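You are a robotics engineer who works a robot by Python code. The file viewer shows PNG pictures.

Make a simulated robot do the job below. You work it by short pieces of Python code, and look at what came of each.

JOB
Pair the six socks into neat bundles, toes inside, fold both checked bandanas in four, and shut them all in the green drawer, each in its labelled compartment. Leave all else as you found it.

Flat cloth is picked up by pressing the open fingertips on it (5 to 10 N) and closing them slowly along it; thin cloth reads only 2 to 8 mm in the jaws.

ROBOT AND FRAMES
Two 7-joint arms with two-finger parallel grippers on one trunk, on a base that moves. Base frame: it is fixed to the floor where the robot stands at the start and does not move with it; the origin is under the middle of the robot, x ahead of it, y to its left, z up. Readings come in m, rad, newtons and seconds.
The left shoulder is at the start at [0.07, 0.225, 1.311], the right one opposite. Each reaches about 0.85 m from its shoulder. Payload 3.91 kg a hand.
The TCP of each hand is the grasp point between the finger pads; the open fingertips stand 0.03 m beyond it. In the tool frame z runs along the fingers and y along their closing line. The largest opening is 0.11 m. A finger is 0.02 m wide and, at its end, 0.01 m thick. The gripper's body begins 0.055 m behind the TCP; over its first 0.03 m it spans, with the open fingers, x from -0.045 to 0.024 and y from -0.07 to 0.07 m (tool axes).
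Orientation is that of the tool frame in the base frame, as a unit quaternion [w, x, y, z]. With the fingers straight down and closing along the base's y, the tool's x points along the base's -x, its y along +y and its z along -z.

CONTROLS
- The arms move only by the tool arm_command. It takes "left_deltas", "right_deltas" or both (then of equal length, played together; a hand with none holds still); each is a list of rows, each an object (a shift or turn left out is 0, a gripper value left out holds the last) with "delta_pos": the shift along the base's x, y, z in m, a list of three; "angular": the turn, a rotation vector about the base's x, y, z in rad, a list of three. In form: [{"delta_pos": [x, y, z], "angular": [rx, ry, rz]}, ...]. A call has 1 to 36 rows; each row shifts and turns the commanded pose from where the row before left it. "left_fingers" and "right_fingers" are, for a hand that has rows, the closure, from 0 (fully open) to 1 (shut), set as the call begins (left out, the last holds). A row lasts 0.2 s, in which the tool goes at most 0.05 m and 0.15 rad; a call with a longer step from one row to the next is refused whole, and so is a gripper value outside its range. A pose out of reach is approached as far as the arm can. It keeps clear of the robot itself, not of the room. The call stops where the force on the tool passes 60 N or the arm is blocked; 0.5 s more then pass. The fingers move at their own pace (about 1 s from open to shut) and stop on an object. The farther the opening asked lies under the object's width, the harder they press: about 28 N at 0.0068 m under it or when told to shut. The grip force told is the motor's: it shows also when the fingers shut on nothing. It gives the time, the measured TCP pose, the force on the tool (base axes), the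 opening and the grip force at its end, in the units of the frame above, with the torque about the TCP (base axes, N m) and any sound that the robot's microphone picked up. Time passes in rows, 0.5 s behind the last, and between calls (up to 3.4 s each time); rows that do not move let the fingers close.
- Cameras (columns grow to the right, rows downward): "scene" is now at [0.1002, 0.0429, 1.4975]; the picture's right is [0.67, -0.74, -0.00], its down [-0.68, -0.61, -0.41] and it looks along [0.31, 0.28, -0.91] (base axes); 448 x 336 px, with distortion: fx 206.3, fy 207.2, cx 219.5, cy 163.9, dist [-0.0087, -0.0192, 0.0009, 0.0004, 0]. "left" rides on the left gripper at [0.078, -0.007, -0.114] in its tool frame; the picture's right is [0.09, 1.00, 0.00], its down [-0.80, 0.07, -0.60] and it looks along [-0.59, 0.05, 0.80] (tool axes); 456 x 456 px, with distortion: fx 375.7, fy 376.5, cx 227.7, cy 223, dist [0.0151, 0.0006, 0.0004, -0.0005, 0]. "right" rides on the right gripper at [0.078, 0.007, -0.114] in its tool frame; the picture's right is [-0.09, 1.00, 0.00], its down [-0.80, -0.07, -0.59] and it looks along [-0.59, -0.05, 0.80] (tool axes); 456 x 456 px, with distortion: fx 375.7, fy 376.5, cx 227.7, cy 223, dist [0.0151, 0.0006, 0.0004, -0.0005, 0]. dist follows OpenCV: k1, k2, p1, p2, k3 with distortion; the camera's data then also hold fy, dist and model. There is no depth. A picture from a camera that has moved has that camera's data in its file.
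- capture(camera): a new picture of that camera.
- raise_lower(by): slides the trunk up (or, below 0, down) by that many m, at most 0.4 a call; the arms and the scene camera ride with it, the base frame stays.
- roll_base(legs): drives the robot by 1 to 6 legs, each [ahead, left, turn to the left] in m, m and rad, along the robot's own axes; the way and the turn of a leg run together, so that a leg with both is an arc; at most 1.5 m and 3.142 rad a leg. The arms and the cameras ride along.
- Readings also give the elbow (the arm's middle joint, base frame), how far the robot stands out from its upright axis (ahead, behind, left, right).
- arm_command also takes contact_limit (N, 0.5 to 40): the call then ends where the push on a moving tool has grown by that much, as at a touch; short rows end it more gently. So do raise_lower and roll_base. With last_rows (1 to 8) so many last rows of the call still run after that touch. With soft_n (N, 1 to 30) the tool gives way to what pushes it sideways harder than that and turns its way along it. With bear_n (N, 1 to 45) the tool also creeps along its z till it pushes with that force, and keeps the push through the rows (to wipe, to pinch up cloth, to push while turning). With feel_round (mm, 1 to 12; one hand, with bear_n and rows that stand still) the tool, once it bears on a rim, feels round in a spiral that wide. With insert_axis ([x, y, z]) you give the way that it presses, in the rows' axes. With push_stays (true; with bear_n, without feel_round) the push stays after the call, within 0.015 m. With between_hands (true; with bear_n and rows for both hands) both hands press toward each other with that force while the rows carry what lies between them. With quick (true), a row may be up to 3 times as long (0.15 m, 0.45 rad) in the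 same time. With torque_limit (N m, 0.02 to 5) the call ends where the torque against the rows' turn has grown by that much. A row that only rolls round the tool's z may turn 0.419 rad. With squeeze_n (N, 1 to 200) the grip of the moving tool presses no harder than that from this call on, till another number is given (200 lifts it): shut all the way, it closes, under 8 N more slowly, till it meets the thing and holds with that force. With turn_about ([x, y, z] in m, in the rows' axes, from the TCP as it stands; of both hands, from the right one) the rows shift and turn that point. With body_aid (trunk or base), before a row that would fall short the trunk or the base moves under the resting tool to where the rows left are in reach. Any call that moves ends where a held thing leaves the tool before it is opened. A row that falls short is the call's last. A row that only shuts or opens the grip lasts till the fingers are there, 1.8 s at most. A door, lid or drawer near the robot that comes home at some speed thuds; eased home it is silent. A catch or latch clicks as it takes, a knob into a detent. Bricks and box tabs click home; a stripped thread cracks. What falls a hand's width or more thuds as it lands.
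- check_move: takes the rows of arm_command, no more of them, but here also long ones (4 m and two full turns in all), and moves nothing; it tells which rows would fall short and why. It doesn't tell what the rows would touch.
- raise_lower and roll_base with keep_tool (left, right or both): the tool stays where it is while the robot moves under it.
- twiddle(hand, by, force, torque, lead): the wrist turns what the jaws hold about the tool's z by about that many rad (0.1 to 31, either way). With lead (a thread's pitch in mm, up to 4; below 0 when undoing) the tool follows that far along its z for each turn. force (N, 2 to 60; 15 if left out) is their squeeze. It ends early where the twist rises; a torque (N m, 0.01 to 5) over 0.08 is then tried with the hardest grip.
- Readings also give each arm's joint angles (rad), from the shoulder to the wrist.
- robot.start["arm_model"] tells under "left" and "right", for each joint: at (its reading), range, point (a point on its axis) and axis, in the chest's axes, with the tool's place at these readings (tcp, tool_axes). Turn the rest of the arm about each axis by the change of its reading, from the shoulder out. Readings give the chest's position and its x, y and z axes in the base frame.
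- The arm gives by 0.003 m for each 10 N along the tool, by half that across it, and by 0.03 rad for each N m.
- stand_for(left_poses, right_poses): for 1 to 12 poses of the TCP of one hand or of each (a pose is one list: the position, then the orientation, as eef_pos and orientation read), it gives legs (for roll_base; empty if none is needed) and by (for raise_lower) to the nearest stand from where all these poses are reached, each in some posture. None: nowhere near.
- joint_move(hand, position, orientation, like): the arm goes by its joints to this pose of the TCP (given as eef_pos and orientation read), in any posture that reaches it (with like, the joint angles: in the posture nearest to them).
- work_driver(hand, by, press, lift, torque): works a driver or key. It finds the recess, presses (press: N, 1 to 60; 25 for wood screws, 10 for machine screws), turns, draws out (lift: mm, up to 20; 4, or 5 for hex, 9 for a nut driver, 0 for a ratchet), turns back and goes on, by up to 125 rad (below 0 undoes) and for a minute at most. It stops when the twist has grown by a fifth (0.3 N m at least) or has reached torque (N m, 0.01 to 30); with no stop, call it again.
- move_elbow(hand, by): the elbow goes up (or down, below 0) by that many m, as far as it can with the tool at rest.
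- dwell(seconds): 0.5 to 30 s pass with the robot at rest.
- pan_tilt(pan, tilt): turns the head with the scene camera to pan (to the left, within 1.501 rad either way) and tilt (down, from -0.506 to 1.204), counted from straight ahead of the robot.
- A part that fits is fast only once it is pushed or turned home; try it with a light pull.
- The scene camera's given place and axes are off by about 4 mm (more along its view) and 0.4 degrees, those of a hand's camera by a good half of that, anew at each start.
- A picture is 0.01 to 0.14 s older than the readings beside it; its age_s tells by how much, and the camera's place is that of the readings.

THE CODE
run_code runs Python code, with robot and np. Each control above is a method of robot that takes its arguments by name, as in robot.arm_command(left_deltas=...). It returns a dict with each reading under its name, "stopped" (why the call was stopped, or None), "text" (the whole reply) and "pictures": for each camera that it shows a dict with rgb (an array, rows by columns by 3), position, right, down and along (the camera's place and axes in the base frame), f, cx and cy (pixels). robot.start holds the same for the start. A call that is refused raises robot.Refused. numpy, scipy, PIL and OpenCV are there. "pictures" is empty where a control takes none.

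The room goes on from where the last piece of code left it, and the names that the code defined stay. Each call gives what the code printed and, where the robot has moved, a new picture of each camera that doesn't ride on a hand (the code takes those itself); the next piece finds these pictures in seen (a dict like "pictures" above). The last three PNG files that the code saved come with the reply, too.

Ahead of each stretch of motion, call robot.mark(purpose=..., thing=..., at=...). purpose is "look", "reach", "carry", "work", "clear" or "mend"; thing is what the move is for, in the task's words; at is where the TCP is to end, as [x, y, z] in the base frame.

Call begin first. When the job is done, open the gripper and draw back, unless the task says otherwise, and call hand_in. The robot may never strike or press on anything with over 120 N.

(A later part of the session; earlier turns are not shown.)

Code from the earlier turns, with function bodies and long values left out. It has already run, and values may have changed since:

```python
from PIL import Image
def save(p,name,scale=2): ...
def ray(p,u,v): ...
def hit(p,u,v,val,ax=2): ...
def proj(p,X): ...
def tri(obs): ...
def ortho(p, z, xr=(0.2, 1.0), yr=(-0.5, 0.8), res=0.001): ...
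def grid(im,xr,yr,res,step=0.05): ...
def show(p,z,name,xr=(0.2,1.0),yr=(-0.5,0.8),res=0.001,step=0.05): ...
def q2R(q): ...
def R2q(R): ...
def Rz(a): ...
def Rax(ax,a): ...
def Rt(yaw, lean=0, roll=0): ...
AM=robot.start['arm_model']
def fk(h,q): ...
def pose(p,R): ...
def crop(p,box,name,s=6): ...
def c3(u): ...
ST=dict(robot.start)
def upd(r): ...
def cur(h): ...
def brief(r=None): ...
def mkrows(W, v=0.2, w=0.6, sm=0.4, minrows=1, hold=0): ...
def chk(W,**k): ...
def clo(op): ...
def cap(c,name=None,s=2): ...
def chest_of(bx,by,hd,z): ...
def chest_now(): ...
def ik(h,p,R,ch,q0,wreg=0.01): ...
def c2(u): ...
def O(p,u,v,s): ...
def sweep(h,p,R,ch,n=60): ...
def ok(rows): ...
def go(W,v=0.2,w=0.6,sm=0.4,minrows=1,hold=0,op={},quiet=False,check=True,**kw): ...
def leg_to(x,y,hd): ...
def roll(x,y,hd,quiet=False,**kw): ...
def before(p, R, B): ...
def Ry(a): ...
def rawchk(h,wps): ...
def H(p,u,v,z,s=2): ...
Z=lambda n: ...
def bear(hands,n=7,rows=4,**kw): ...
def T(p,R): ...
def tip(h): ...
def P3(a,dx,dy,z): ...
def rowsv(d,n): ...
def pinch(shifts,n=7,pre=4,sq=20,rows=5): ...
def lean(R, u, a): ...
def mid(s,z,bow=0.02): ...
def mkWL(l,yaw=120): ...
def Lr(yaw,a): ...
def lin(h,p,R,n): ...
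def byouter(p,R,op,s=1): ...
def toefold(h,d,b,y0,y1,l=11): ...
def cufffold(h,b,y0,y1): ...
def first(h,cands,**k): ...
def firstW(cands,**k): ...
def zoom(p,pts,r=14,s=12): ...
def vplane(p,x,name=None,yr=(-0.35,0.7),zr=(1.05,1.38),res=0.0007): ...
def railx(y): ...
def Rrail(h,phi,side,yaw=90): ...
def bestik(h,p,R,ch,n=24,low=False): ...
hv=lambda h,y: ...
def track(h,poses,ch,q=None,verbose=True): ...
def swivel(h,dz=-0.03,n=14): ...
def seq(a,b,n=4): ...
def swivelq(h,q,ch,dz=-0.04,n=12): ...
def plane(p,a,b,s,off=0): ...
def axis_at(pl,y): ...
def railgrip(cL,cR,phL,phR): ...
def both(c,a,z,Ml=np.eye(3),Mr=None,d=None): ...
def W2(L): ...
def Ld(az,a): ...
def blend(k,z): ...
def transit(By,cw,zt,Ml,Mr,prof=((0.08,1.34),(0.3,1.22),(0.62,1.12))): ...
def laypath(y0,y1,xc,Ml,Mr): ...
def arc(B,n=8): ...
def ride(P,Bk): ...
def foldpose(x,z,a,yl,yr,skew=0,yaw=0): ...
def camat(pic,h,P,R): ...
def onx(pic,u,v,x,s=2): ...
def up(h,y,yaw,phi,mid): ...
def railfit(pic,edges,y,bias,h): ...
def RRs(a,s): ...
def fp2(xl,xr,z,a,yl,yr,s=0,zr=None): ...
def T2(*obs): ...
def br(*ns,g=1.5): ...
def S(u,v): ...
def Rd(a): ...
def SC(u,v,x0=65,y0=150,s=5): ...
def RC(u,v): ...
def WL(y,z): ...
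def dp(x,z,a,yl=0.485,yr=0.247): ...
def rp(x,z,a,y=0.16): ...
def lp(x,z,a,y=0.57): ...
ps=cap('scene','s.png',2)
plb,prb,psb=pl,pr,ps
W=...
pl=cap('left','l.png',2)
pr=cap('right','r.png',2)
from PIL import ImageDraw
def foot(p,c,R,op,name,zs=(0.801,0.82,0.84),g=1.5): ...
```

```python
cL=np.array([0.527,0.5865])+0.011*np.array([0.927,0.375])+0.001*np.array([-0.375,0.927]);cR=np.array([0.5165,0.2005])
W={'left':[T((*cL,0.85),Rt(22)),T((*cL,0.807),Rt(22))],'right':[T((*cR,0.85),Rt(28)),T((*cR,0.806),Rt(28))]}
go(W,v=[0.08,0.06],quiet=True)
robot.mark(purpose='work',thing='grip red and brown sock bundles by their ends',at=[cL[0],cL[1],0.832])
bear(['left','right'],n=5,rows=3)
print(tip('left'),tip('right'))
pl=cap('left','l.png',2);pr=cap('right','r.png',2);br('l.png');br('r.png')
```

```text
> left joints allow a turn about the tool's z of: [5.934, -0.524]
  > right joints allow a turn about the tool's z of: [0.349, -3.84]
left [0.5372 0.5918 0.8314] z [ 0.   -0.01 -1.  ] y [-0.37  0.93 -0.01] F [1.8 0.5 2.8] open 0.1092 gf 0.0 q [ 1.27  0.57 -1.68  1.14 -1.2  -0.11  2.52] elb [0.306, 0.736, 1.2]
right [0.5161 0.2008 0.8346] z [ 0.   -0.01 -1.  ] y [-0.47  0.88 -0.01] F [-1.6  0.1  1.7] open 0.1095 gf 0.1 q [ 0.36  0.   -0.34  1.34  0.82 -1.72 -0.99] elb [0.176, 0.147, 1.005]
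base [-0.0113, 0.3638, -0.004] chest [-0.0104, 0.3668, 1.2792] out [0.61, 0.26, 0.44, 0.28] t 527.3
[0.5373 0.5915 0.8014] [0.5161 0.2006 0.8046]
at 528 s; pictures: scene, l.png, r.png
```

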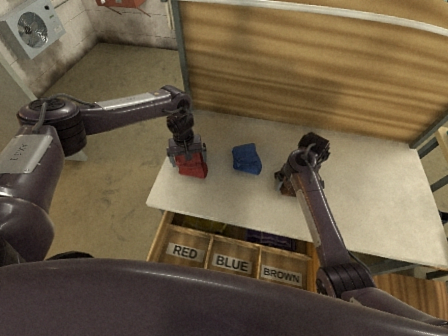

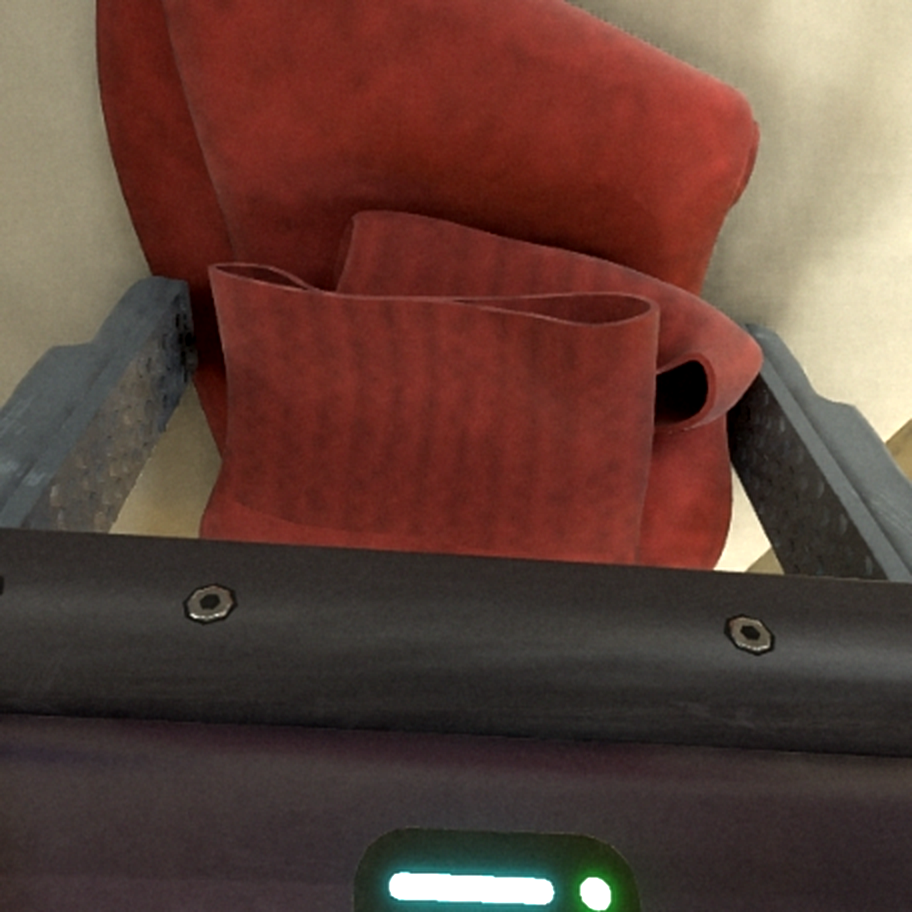

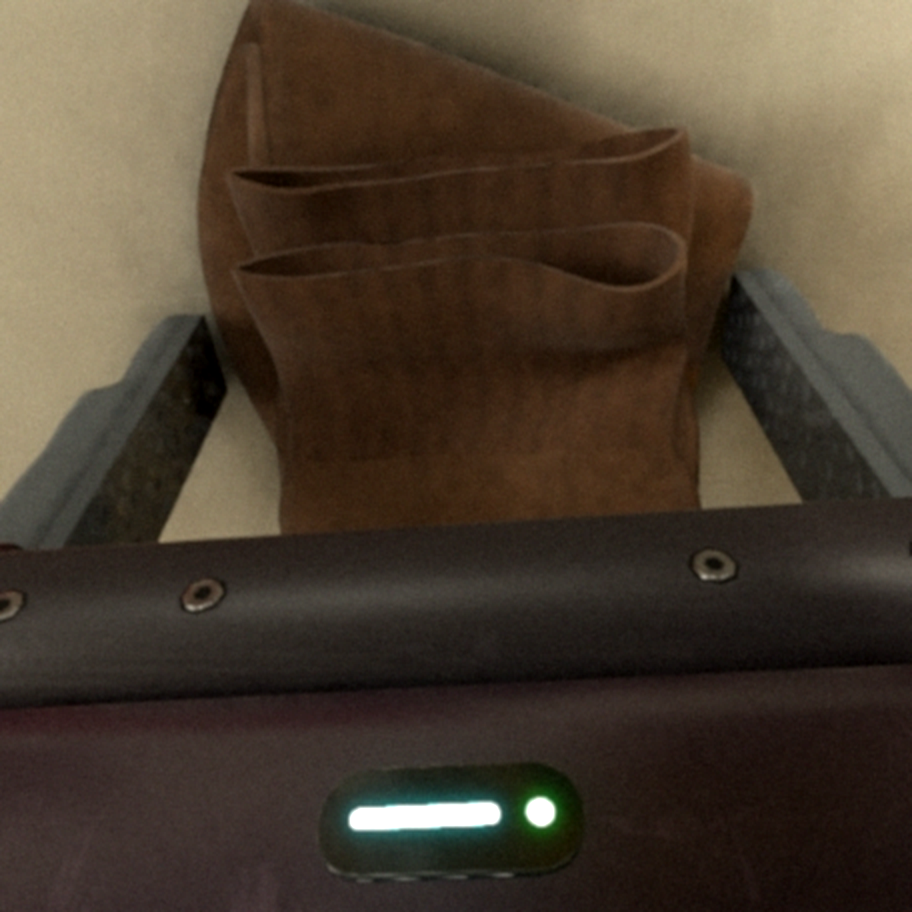

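```python
r=upd(robot.arm_command(right_deltas=[{'delta_pos':[0,0,-0.003]}]+Z(1)));print(tip('right'),ST['right_ft_force'])
r=upd(robot.arm_command(left_deltas=Z(6),right_deltas=Z(6),left_fingers=clo(0.045),right_fingers=clo(0.045),squeeze_n=6));brief(r)
pl=cap('left','l.png',2);pr=cap('right','r.png',2);br('l.png');br('r.png');ps=cap('scene');crop(ps,(150,120,330,220),'s.png',5)
```

```text
[0.5155 0.2004 0.8009] [-1.4, 0.3, 0.9]
  > left joints allow a turn about the tool's z of: [5.934, -0.524]
  > right joints allow a turn about the tool's z of: [0.349, -3.84]
left [0.538  0.591  0.8316] z [ 0.   -0.01 -1.  ] y [-0.37  0.93 -0.01] F [ 2.1 -0.7  3.4] open 0.0447 gf 1.1 q [ 1.27  0.57 -1.68  1.13 -1.2  -0.11  2.51] elb [0.306, 0.736, 1.199]
right [0.5158 0.2004 0.8313] z [-0. -0. -1.] y [-0.47  0.88 -0.  ] F [-1.9  0.2  0.9] open 0.045 gf 1.2 q [ 0.35 -0.   -0.33  1.33  0.81 -1.71 -0.99] elb [0.175, 0.149, 1.004]
base [-0.0113, 0.3638, -0.004] chest [-0.0106, 0.3665, 1.2792] out [0.61, 0.26, 0.44, 0.28] t 535.1
at 537 s; pictures: scene, l.png, r.png, s.png
```

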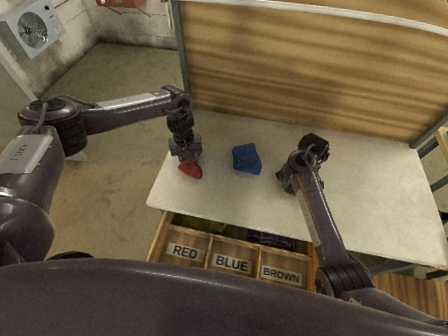

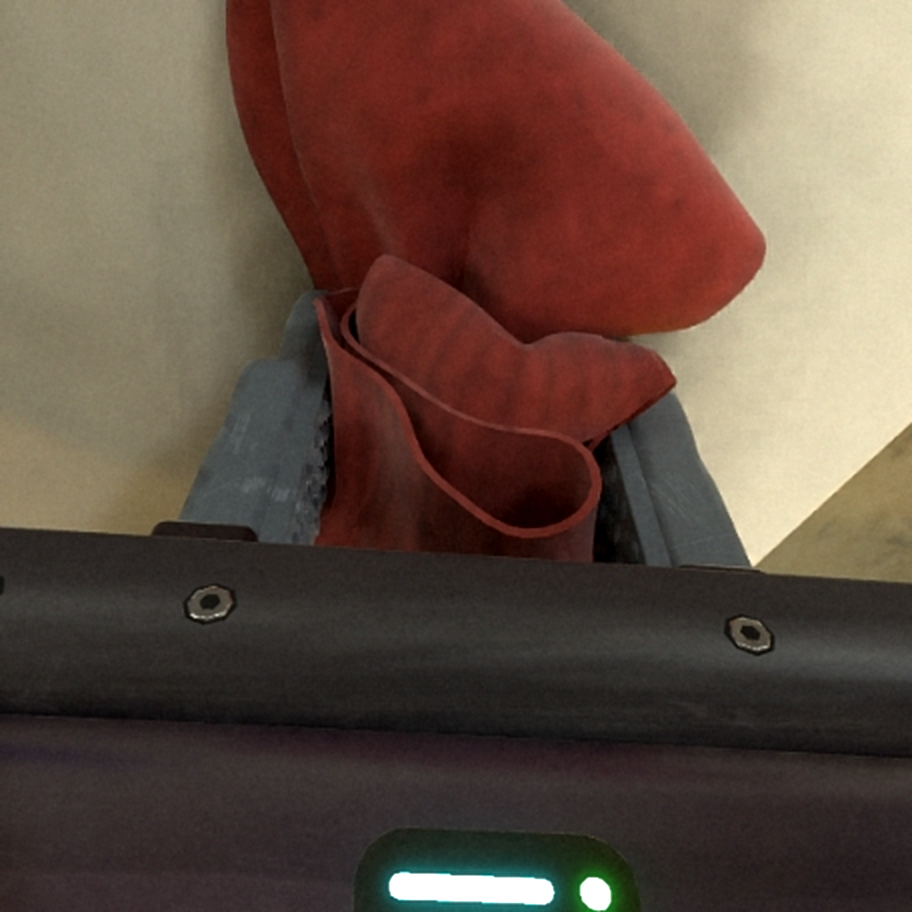

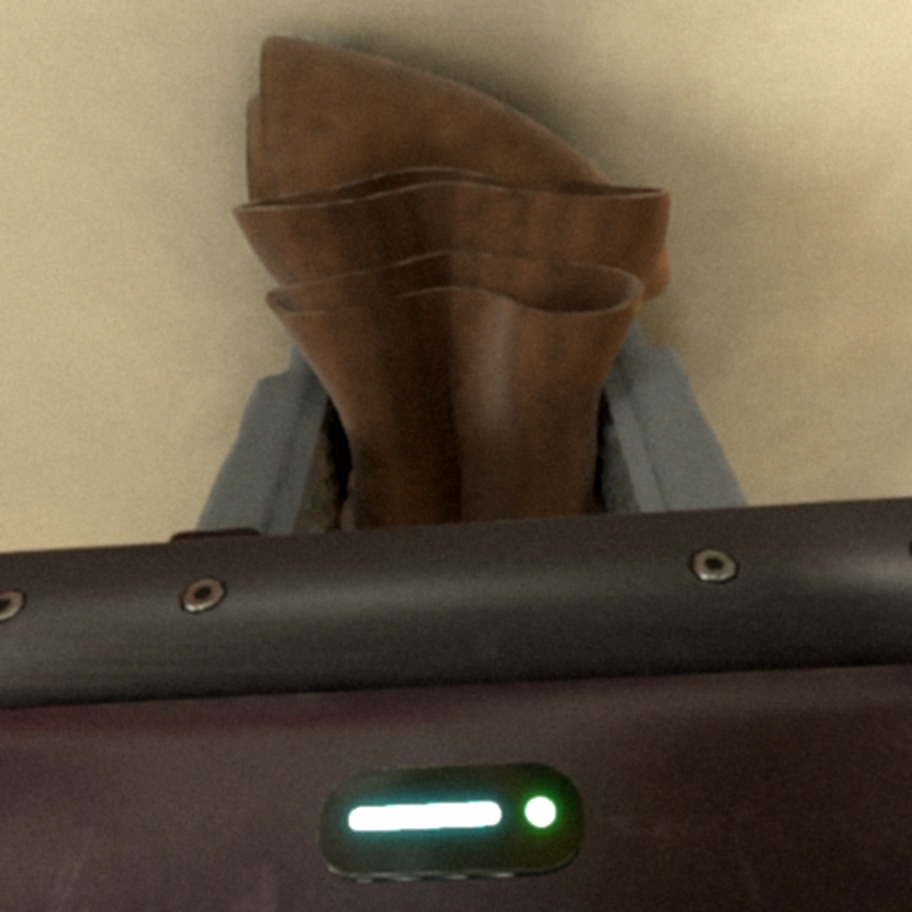

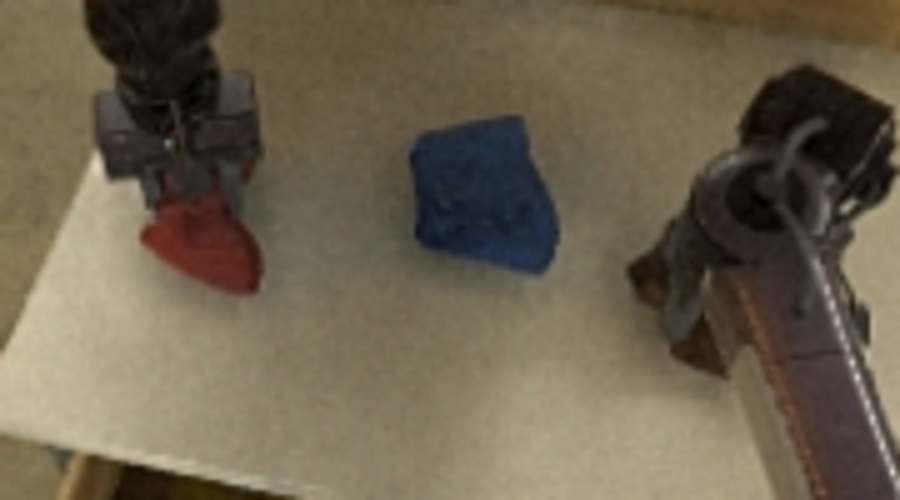

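```python
r=upd(robot.arm_command(left_deltas=Z(2),right_deltas=Z(2),left_fingers=clo(0.036),right_fingers=clo(0.036)));brief(r)
show(ps,0.6625,'o1.png',xr=(0.1,0.40),yr=(0.05,0.68),res=0.0006,step=0.05)
show(ps,0.712,'o2.png',xr=(0.1,0.40),yr=(0.05,0.68),res=0.0006,step=0.05)
def cp(pts): return [T(p[:3],Rz(p[3])@Ry(p[4])@Rt(0)) for p in pts]
PL=[(0.53,0.59,0.84,22,0),(0.36,0.56,0.845,14,0),(0.255,0.54,0.825,10,0),(0.22,0.535,0.76,10,0),(0.22,0.535,0.667,10,0)]
PR=[(0.51,0.20,0.84,28,0),(0.36,0.20,0.845,18,0),(0.255,0.198,0.825,12,0),(0.215,0.197,0.76,12,0),(0.215,0.197,0.667,12,0)]
chk({'left':cp(PL),'right':cp(PR)},v=0.15)
for bx,cz in [(-0.011,1.279),(-0.011,1.36),(-0.011,1.42),(-0.12,1.279)]:
  ch=chest_of(bx,0.364,0,cz)
  for h,PP in(('left',PL),('right',PR)):
    q=np.array(ST[h+'_joint angles']);lo,hi=np.array(AM[h]['range']).T;out=[]
    for P,R in cp(PP):
        q,e,an,pts=ik(h,P,R,ch,q);m=np.minimum(q-lo,hi-q);out.append('%.3f/%.2f(j%d)'%(e,m.min(),m.argmin()+1))
    print(bx,cz,h,out,q.round(2))
```

```text
> left joints allow a turn about the tool's z of: [5.934, -0.524]
  > right joints allow a turn about the tool's z of: [0.349, -3.84]
left [0.5374 0.5915 0.8317] z [ 0.   -0.01 -1.  ] y [-0.37  0.93 -0.01] F [2.4 0.4 3.3] open 0.0361 gf 0.6 q [ 1.26  0.57 -1.67  1.13 -1.21 -0.11  2.51] elb [0.306, 0.736, 1.198]
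right [0.5155 0.2005 0.8313] z [ 0.   -0.01 -1.  ] y [-0.47  0.88 -0.01] F [-1.8  1.4  1.8] open 0.0361 gf 0.3 q [ 0.35 -0.   -0.33  1.34  0.81 -1.71 -0.99] elb [0.174, 0.148, 1.004]
base [-0.0113, 0.3638, -0.004] chest [-0.0107, 0.3667, 1.2792] out [0.61, 0.26, 0.44, 0.28] t 543.0
19 rows: right hand would fall short: row 4, 5, 6, 7, 8, 9, 10, 11, 12 (row 4: the arm would meet the robot's body; short by 0.015 m and 0.017 rad; another posture of the arm reaches the last pose; with body_aid the robot looks for a place from which the rows are in reach)
-0.011 1.279 left ['0.000/0.17(j5)', '0.000/0.13(j7)', '0.000/0.01(j7)', '0.000/0.16(j7)', '0.000/0.40(j7)'] [ 0.86  0.77 -2.02  1.84 -0.69 -0.69  2.6 ]
-0.011 1.279 right ['0.000/0.15(j6)', '0.000/0.06(j6)', '0.000/0.24(j6)', '0.000/0.37(j4)', '0.000/0.31(j2)'] [-0.66 -0.1  -0.21  1.86  0.54 -1.17 -0.6 ]
-0.011 1.36 left ['0.000/0.34(j5)', '0.000/0.29(j7)', '0.000/0.25(j7)', '0.000/0.39(j7)', '0.000/0.51(j3)'] [ 0.74  0.62 -2.05  1.52 -0.5  -0.6   2.47]
-0.011 1.36 right ['0.000/0.33(j2)', '0.000/0.34(j6)', '0.000/0.38(j5)', '0.000/0.26(j2)', '0.000/0.15(j2)'] [-0.54 -0.25 -0.01  1.54  0.38 -0.95 -0.65]
-0.011 1.42 left ['0.000/0.46(j5)', '0.000/0.40(j7)', '0.000/0.40(j7)', '0.000/0.50(j7)', '0.000/0.50(j3)'] [ 0.63  0.48 -2.07  1.23 -0.4  -0.48  2.41]
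-0.011 1.42 right ['0.000/0.25(j2)', '0.000/0.34(j2)', '0.000/0.24(j2)', '0.000/0.11(j2)', '0.000/0.11(j2)'] [-0.4  -0.29  0.13  1.25  0.3  -0.79 -0.66]
-0.12 1.279 left ['0.000/0.35(j5)', '0.000/0.20(j7)', '0.000/0.07(j7)', '0.000/0.10(j7)', '0.000/0.22(j7)'] [ 1.21  0.53 -2.29  1.61 -0.67 -0.34  2.79]
-0.12 1.279 right ['0.000/0.29(j2)', '0.000/0.10(j6)', '0.000/0.13(j6)', '0.000/0.39(j6)', '0.000/0.29(j2)'] [-0.31 -0.11 -0.19  1.63  0.64 -1.29 -0.68]
at 543 s; pictures: scene, o1.png, o2.png
```

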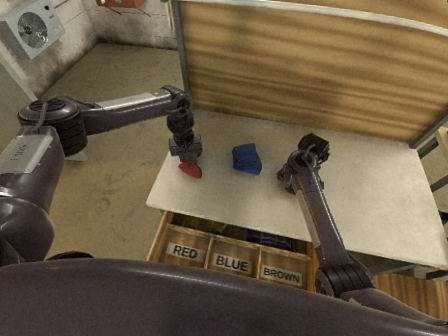

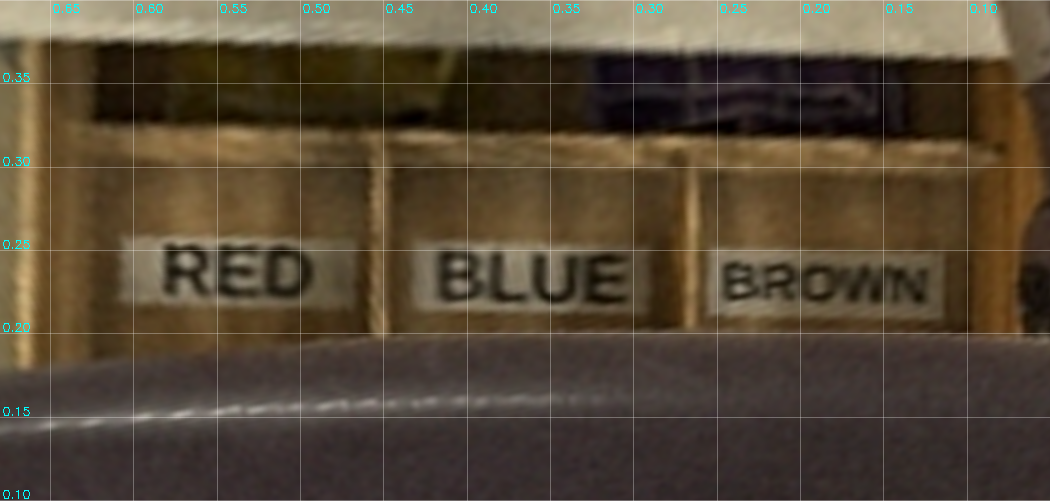

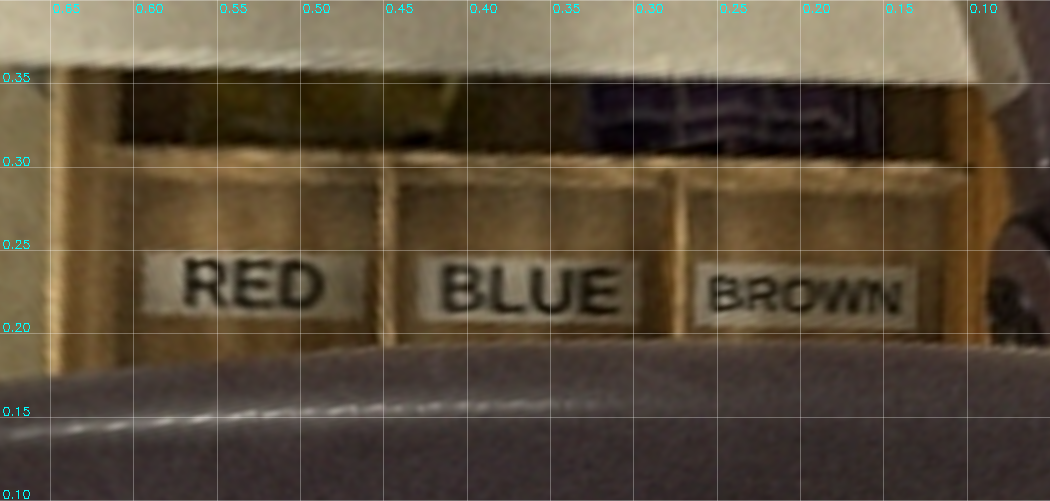

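```python
r=upd(robot.arm_command(left_deltas=Z(2),right_deltas=Z(2),left_fingers=clo(0.025),right_fingers=clo(0.025)));brief(r)
pl=cap('left','l.png',2);pr=cap('right','r.png',2);br('l.png');br('r.png')
```

```text
> left joints allow a turn about the tool's z of: [5.934, -0.524]
  > right joints allow a turn about the tool's z of: [0.349, -3.84]
left [0.5383 0.59   0.8319] z [ 0.   -0.01 -1.  ] y [-0.37  0.93 -0.01] F [ 2.6 -0.5  3.7] open 0.0273 gf 4.4 q [ 1.27  0.56 -1.68  1.13 -1.21 -0.12  2.51] elb [0.307, 0.734, 1.198]
right [0.5159 0.2007 0.8314] z [-0.   -0.01 -1.  ] y [-0.46  0.89 -0.  ] F [-2.1  1.   2.7] open 0.0268 gf 3.9 q [ 0.35 -0.   -0.33  1.33  0.81 -1.71 -0.98] elb [0.176, 0.148, 1.005]
base [-0.0113, 0.3637, -0.004] chest [-0.0108, 0.3663, 1.2792] out [0.61, 0.26, 0.44, 0.28] t 544.8
at 546 s; pictures: scene, l.png, r.png
```

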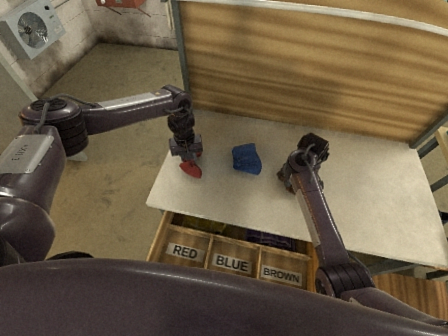

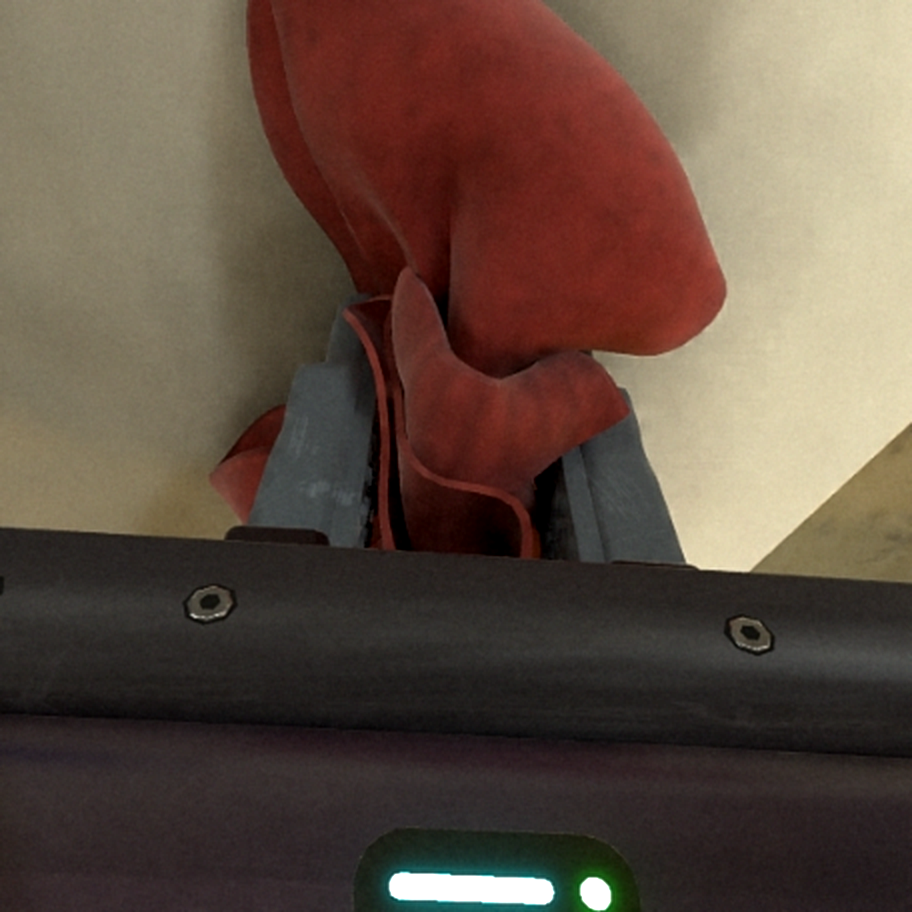

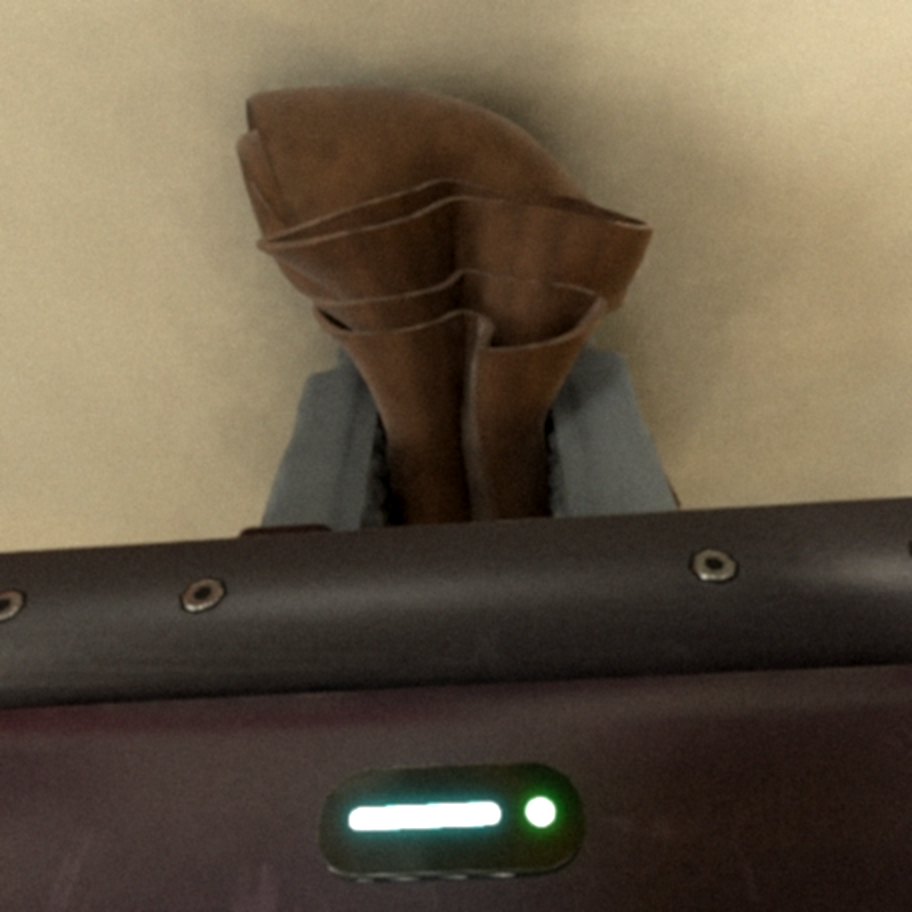

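```python
robot.mark(purpose='carry',thing='red and brown sock bundles to their compartments',at=[0.22,0.535,0.697])
r=upd(robot.raise_lower(by=0.06));brief(r)
pl=cap('left','l.png',2);pr=cap('right','r.png',2);br('l.png');br('r.png');ps=cap('scene');crop(ps,(150,120,330,270),'s.png',5)
PL=[(0.38,0.562,0.855,15,0),(0.255,0.54,0.83,10,0),(0.222,0.535,0.76,10,0),(0.222,0.535,0.667,10,0)]
PR=[(0.37,0.195,0.855,16,0),(0.255,0.19,0.83,8,0),(0.215,0.19,0.76,8,0),(0.215,0.19,0.667,8,0)]
chk({'left':cp(PL),'right':cp(PR)},v=0.15)
```

```text
STOPPED: the held thing left the tool; the commanded pose is now the measured one
  > stopped: the held thing left the tool; the commanded pose is now the measured one
left [0.5371 0.5917 0.8806] z [-0.   -0.01 -1.  ] y [-0.38  0.93 -0.01] F [ 0.5  0.  -2.7] open 0.0255 gf 3.9 q [ 1.28  0.58 -1.68  1.15 -1.22 -0.11  2.53] elb [0.306, 0.737, 1.247]
right [0.516  0.2005 0.8823] z [-0.   -0.01 -1.  ] y [-0.46  0.89 -0.01] F [-0.9 -0.2 -0.2] open 0.0255 gf 3.6 q [ 0.35  0.01 -0.35  1.35  0.83 -1.74 -0.99] elb [0.175, 0.144, 1.05]
base [-0.0113, 0.3638, -0.004] chest [-0.0085, 0.3671, 1.3249] out [0.61, 0.26, 0.44, 0.28] t 547.0
18 rows: right hand would fall short: row 4, 5, 6, 7, 8, 9, 10, 16 (row 4: the arm would meet the robot's body; short by 0.004 m and 0.0 rad; another posture of the arm reaches the last pose; with body_aid the robot looks for a place from which the rows are in reach)
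at 549 s; pictures: scene, l.png, r.png, s.png
```

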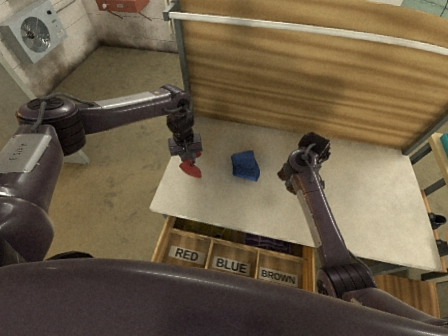

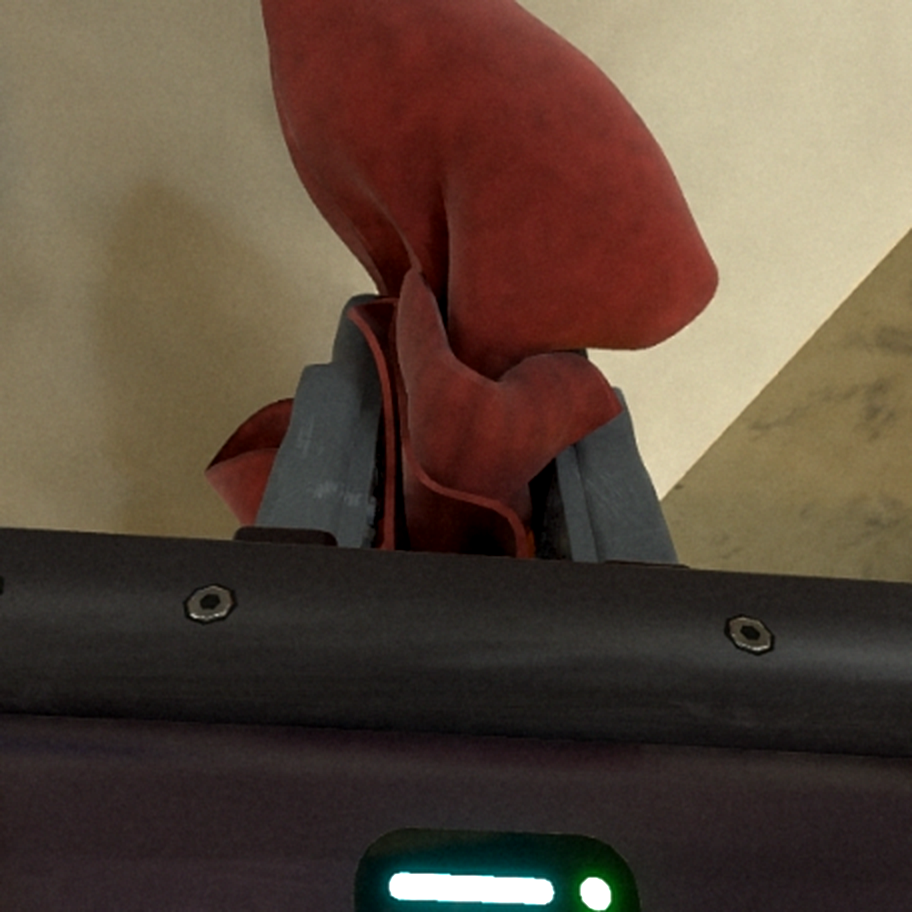

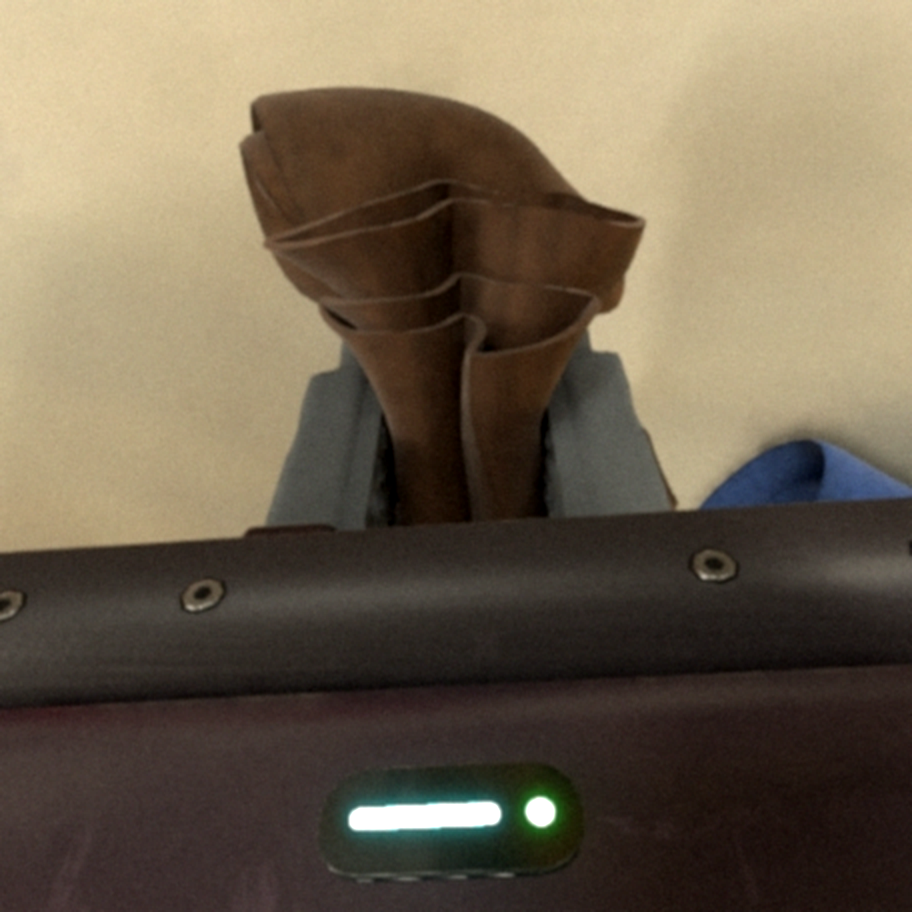

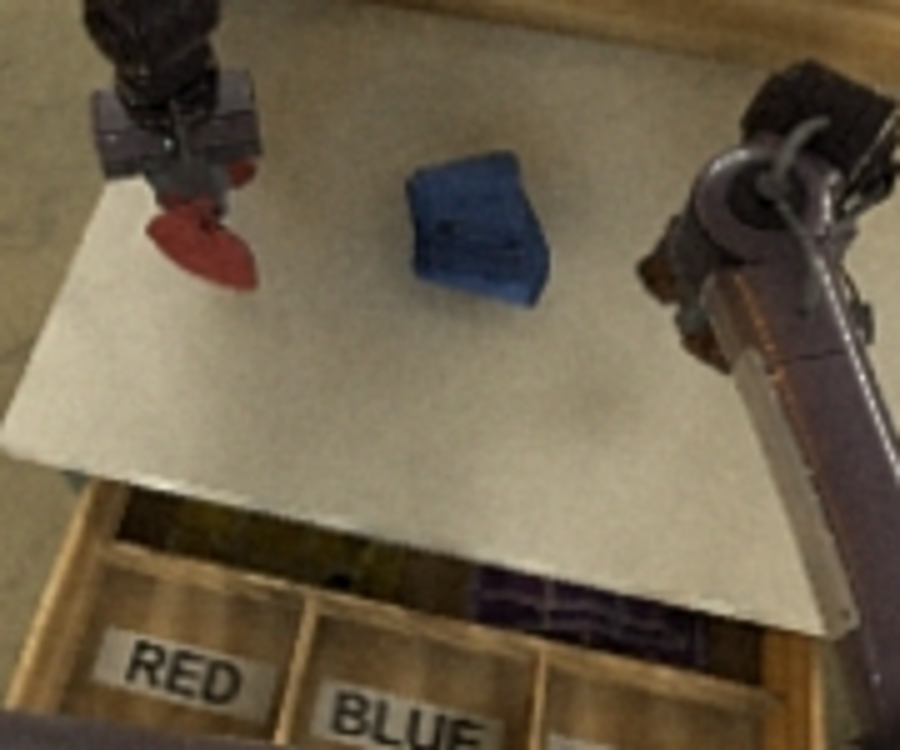

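```python
for PR in [[(0.38,0.16,0.85,12,0),(0.255,0.165,0.83,8,0),(0.215,0.185,0.76,8,0),(0.215,0.185,0.667,8,0)],
           [(0.38,0.14,0.85,12,0),(0.255,0.155,0.83,8,0),(0.215,0.185,0.76,8,0),(0.215,0.185,0.667,8,0)],
           [(0.38,0.18,0.85,12,12),(0.255,0.185,0.83,8,10),(0.215,0.19,0.76,8,3),(0.215,0.19,0.667,8,0)],
           [(0.38,0.15,0.85,12,10),(0.255,0.165,0.83,8,8),(0.215,0.188,0.76,8,3),(0.215,0.188,0.667,8,0)]]:
    chk({'left':cp(PL),'right':cp(PR)},v=0.15)
```

```text
18 rows: right hand would fall short: row 5, 6, 7, 8, 9, 10, 16 (row 5: the arm would meet the robot's body; short by 0.019 m and 0.035 rad; another posture of the arm reaches the last pose; with body_aid the robot looks for a place from which the rows are in reach)
18 rows: right hand would fall short: row 5, 6, 7, 8, 9, 10, 16 (row 5: the arm would meet the robot's body; short by 0.007 m and 0.017 rad; another posture of the arm reaches the last pose; with body_aid the robot looks for a place from which the rows are in reach)
18 rows: every row is in reach
18 rows: every row is in reach
at 549 s; pictures: scene
```

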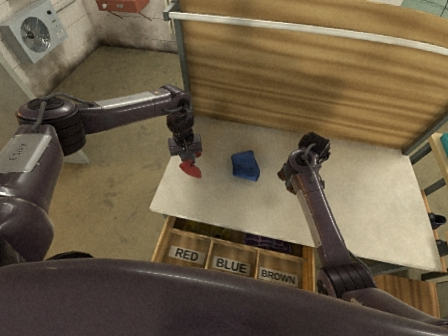

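```python
PL=[(0.38,0.562,0.855,15,0),(0.258,0.54,0.832,10,0),(0.225,0.535,0.78,10,0),(0.224,0.535,0.745,10,0)]
PR=[(0.38,0.18,0.852,14,12),(0.25,0.185,0.832,10,10),(0.212,0.188,0.78,10,4),(0.21,0.188,0.745,10,2)]
go({'left':cp(PL),'right':cp(PR)},v=0.14)
pl=cap('left','l.png',2);pr=cap('right','r.png',2);br('l.png');br('r.png');ps=cap('scene');crop(ps,(140,160,330,290),'s.png',5)
```

```text
> left joints allow a turn about the tool's z of: [5.934, -3.491]
  > right joints allow a turn about the tool's z of: [0.0, -5.585]
left [0.2223 0.5354 0.7755] z [-0. -0. -1.] y [-0.18  0.98 -0.  ] F [ 1.9 -0.8 -1.1] open 0.0252 gf 3.2 q [ 0.89  0.83 -1.94  1.93 -0.82 -0.7   2.66] elb [0.22, 0.799, 1.183]
right [0.2083 0.1877 0.7761] z [ 0.04  0.   -1.  ] y [-0.17  0.98 -0.01] F [-0.6 -0.2  1.6] open 0.0252 gf 1.9 q [-0.72 -0.13 -0.19  1.99  0.61 -1.18 -0.7 ] elb [-0.128, 0.183, 1.09]
base [-0.0113, 0.3637, -0.004] chest [-0.0133, 0.3668, 1.3251] out [0.34, 0.26, 0.51, 0.29] t 552.6
at 553 s; pictures: scene, l.png, r.png, s.png
```

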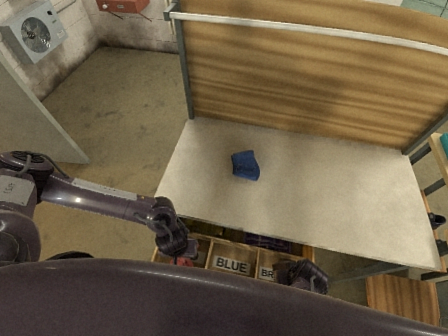

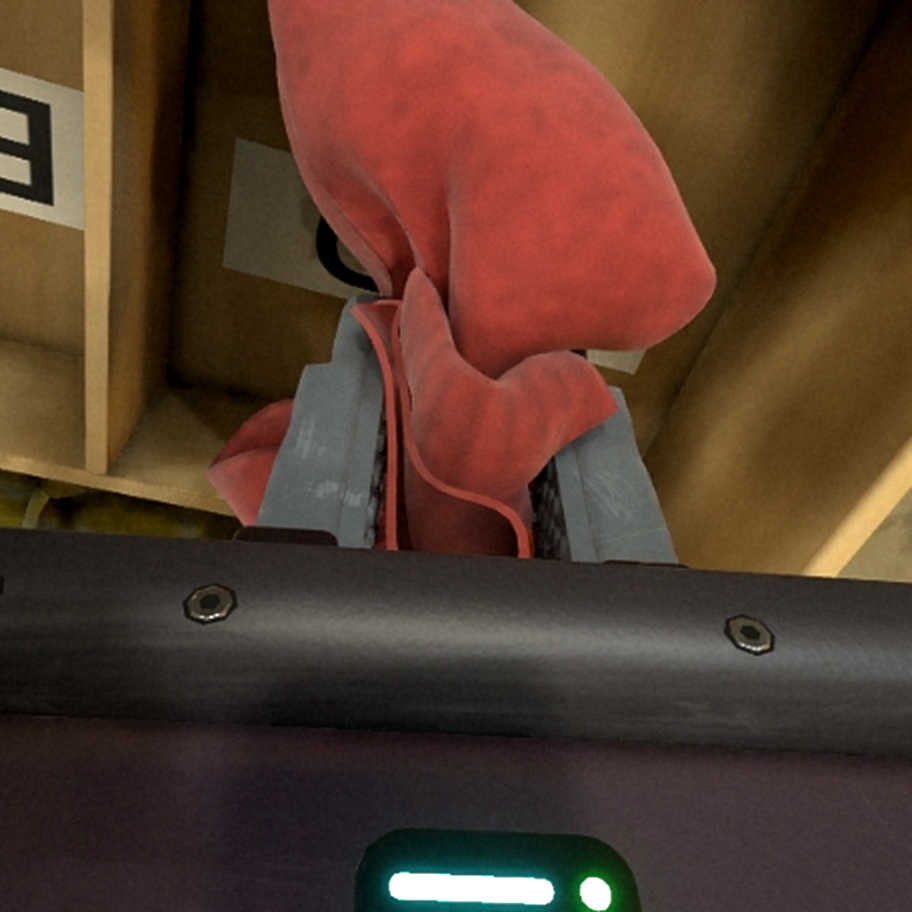

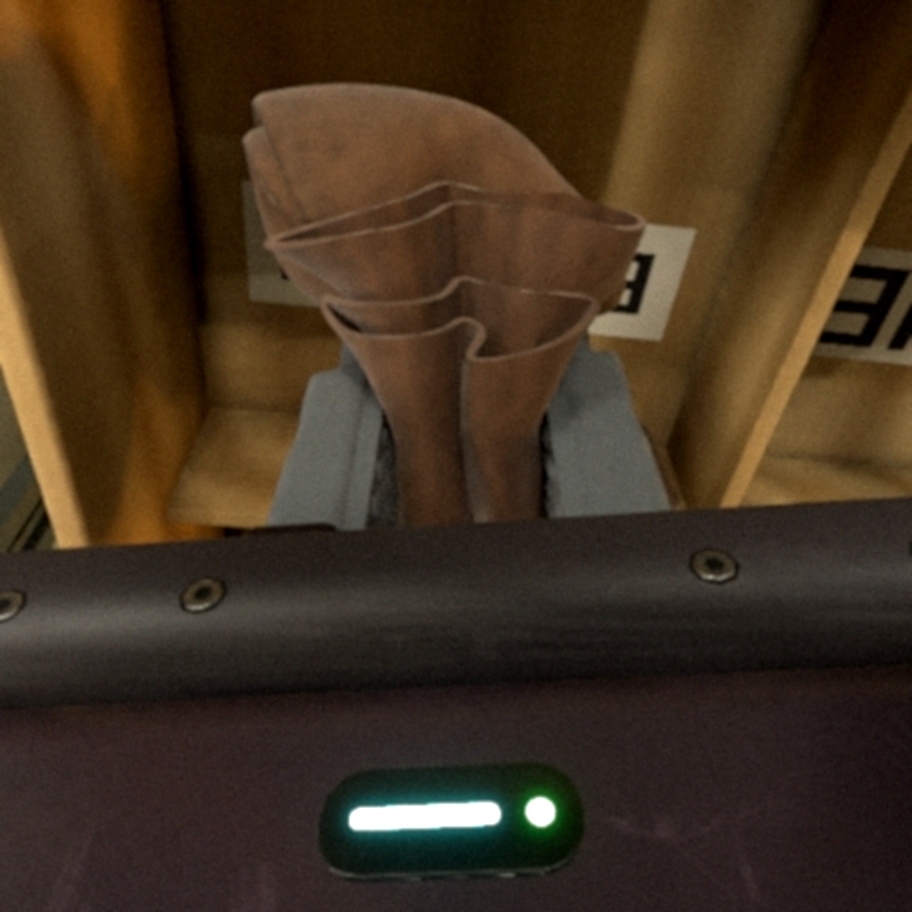

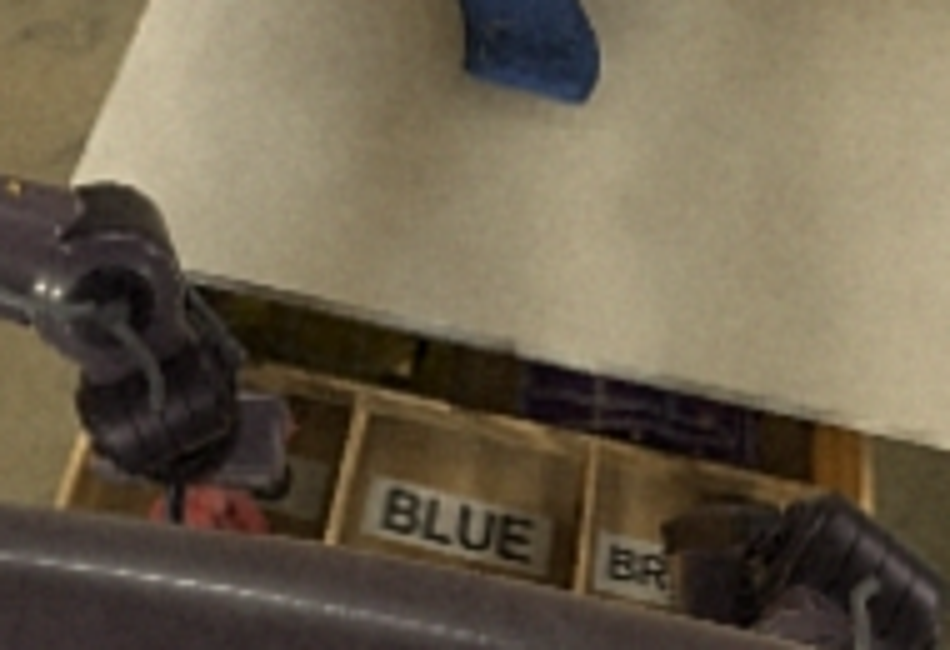

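```python
print('RED',[H(pl,u,v,0.6625).round(3) for u,v in [(168,385),(188,5),(650,450),(880,20)]],[H(pl,u,v,0.712).round(3) for u,v in [(106,474),(113,5)]],[H(pl,u,v,0.76).round(3) for u,v in [(805,572),(908,440)]])
print('BROWN',[H(pr,u,v,0.6625).round(3) for u,v in [(205,405),(160,5),(668,450),(820,30)]],[H(pr,u,v,0.712).round(3) for u,v in [(722,505),(905,100),(168,522)]],[H(pr,u,v,0.76).round(3) for u,v in [(85,545),(5,250)]])
```

```text
RED [array([0.309, 0.453, 0.662]), array([0.189, 0.454, 0.662]), array([0.291, 0.629, 0.662]), array([0.145, 0.63 , 0.662])] [array([0.311, 0.45 , 0.712]), array([0.184, 0.453, 0.712])] [array([0.253, 0.632, 0.76 ]), array([0.212, 0.632, 0.76 ])]
BROWN [array([0.295, 0.103, 0.662]), array([0.167, 0.107, 0.662]), array([0.301, 0.278, 0.662]), array([0.157, 0.28 , 0.662])] [array([0.283, 0.28 , 0.712]), array([0.162, 0.282, 0.712]), array([0.306, 0.102, 0.712])] [array([0.267, 0.103, 0.76 ]), array([0.19 , 0.105, 0.76 ])]
at 553 s; pictures: none, as the robot has not moved
```

```python
go({'left':cp([(0.223,0.54,0.70,10,0),(0.223,0.54,0.667,10,0)]),'right':cp([(0.21,0.191,0.70,10,1),(0.21,0.191,0.667,10,0)])},v=[0.08,0.04])
robot.mark(purpose='clear',thing='red and brown sock bundles',at=[0.223,0.54,0.80])
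r=upd(robot.arm_command(left_deltas=Z(5),right_deltas=Z(5),left_fingers=0.0,right_fingers=0.0));brief(r)
pl=cap('left','l.png',2);pr=cap('right','r.png',2);br('l.png');br('r.png')
```

```text
> left joints allow a turn about the tool's z of: [5.934, -3.142]
  > right joints allow a turn about the tool's z of: [0.0, -5.411]
left [0.2231 0.54   0.6977] z [ 0.    0.01 -1.  ] y [-0.17  0.99  0.01] F [ 1.4 -0.5  2.1] open 0.0255 gf 3.2 q [ 0.78  0.7  -2.    1.65 -0.59 -0.64  2.49] elb [0.22, 0.771, 1.151]
right [0.2096 0.1908 0.6974] z [ 0.    0.01 -1.  ] y [-0.18  0.98  0.01] F [-0.8 -1.1  4.7] open 0.0252 gf 2.1 q [-0.61 -0.11 -0.11  1.69  0.3  -1.08 -0.42] elb [-0.099, 0.1761, 1.07]
base [-0.0113, 0.3637, -0.004] chest [-0.0135, 0.3669, 1.3261] out [0.33, 0.26, 0.48, 0.28] t 555.2
  > left joints allow a turn about the tool's z of: [5.934, -3.142]
  > right joints allow a turn about the tool's z of: [0.0, -5.411]
left [0.2243 0.5404 0.6965] z [ 0.01  0.   -1.  ] y [-0.17  0.99  0.  ] F [ 0.7  0.6 -0.8] open 0.11 gf 0.2 q [ 0.78  0.7  -2.    1.65 -0.59 -0.64  2.48] elb [0.219, 0.771, 1.15]
right [0.2108 0.1906 0.6965] z [-0.  0. -1.] y [-0.18  0.98  0.  ] F [-1.9 -0.8  0.7] open 0.11 gf 0.0 q [-0.6  -0.1  -0.11  1.69  0.31 -1.08 -0.42] elb [-0.098, 0.175, 1.069]
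base [-0.0113, 0.3638, -0.004] chest [-0.0132, 0.3668, 1.326] out [0.33, 0.26, 0.48, 0.28] t 558.2
at 558 s; pictures: scene, l.png, r.png
```

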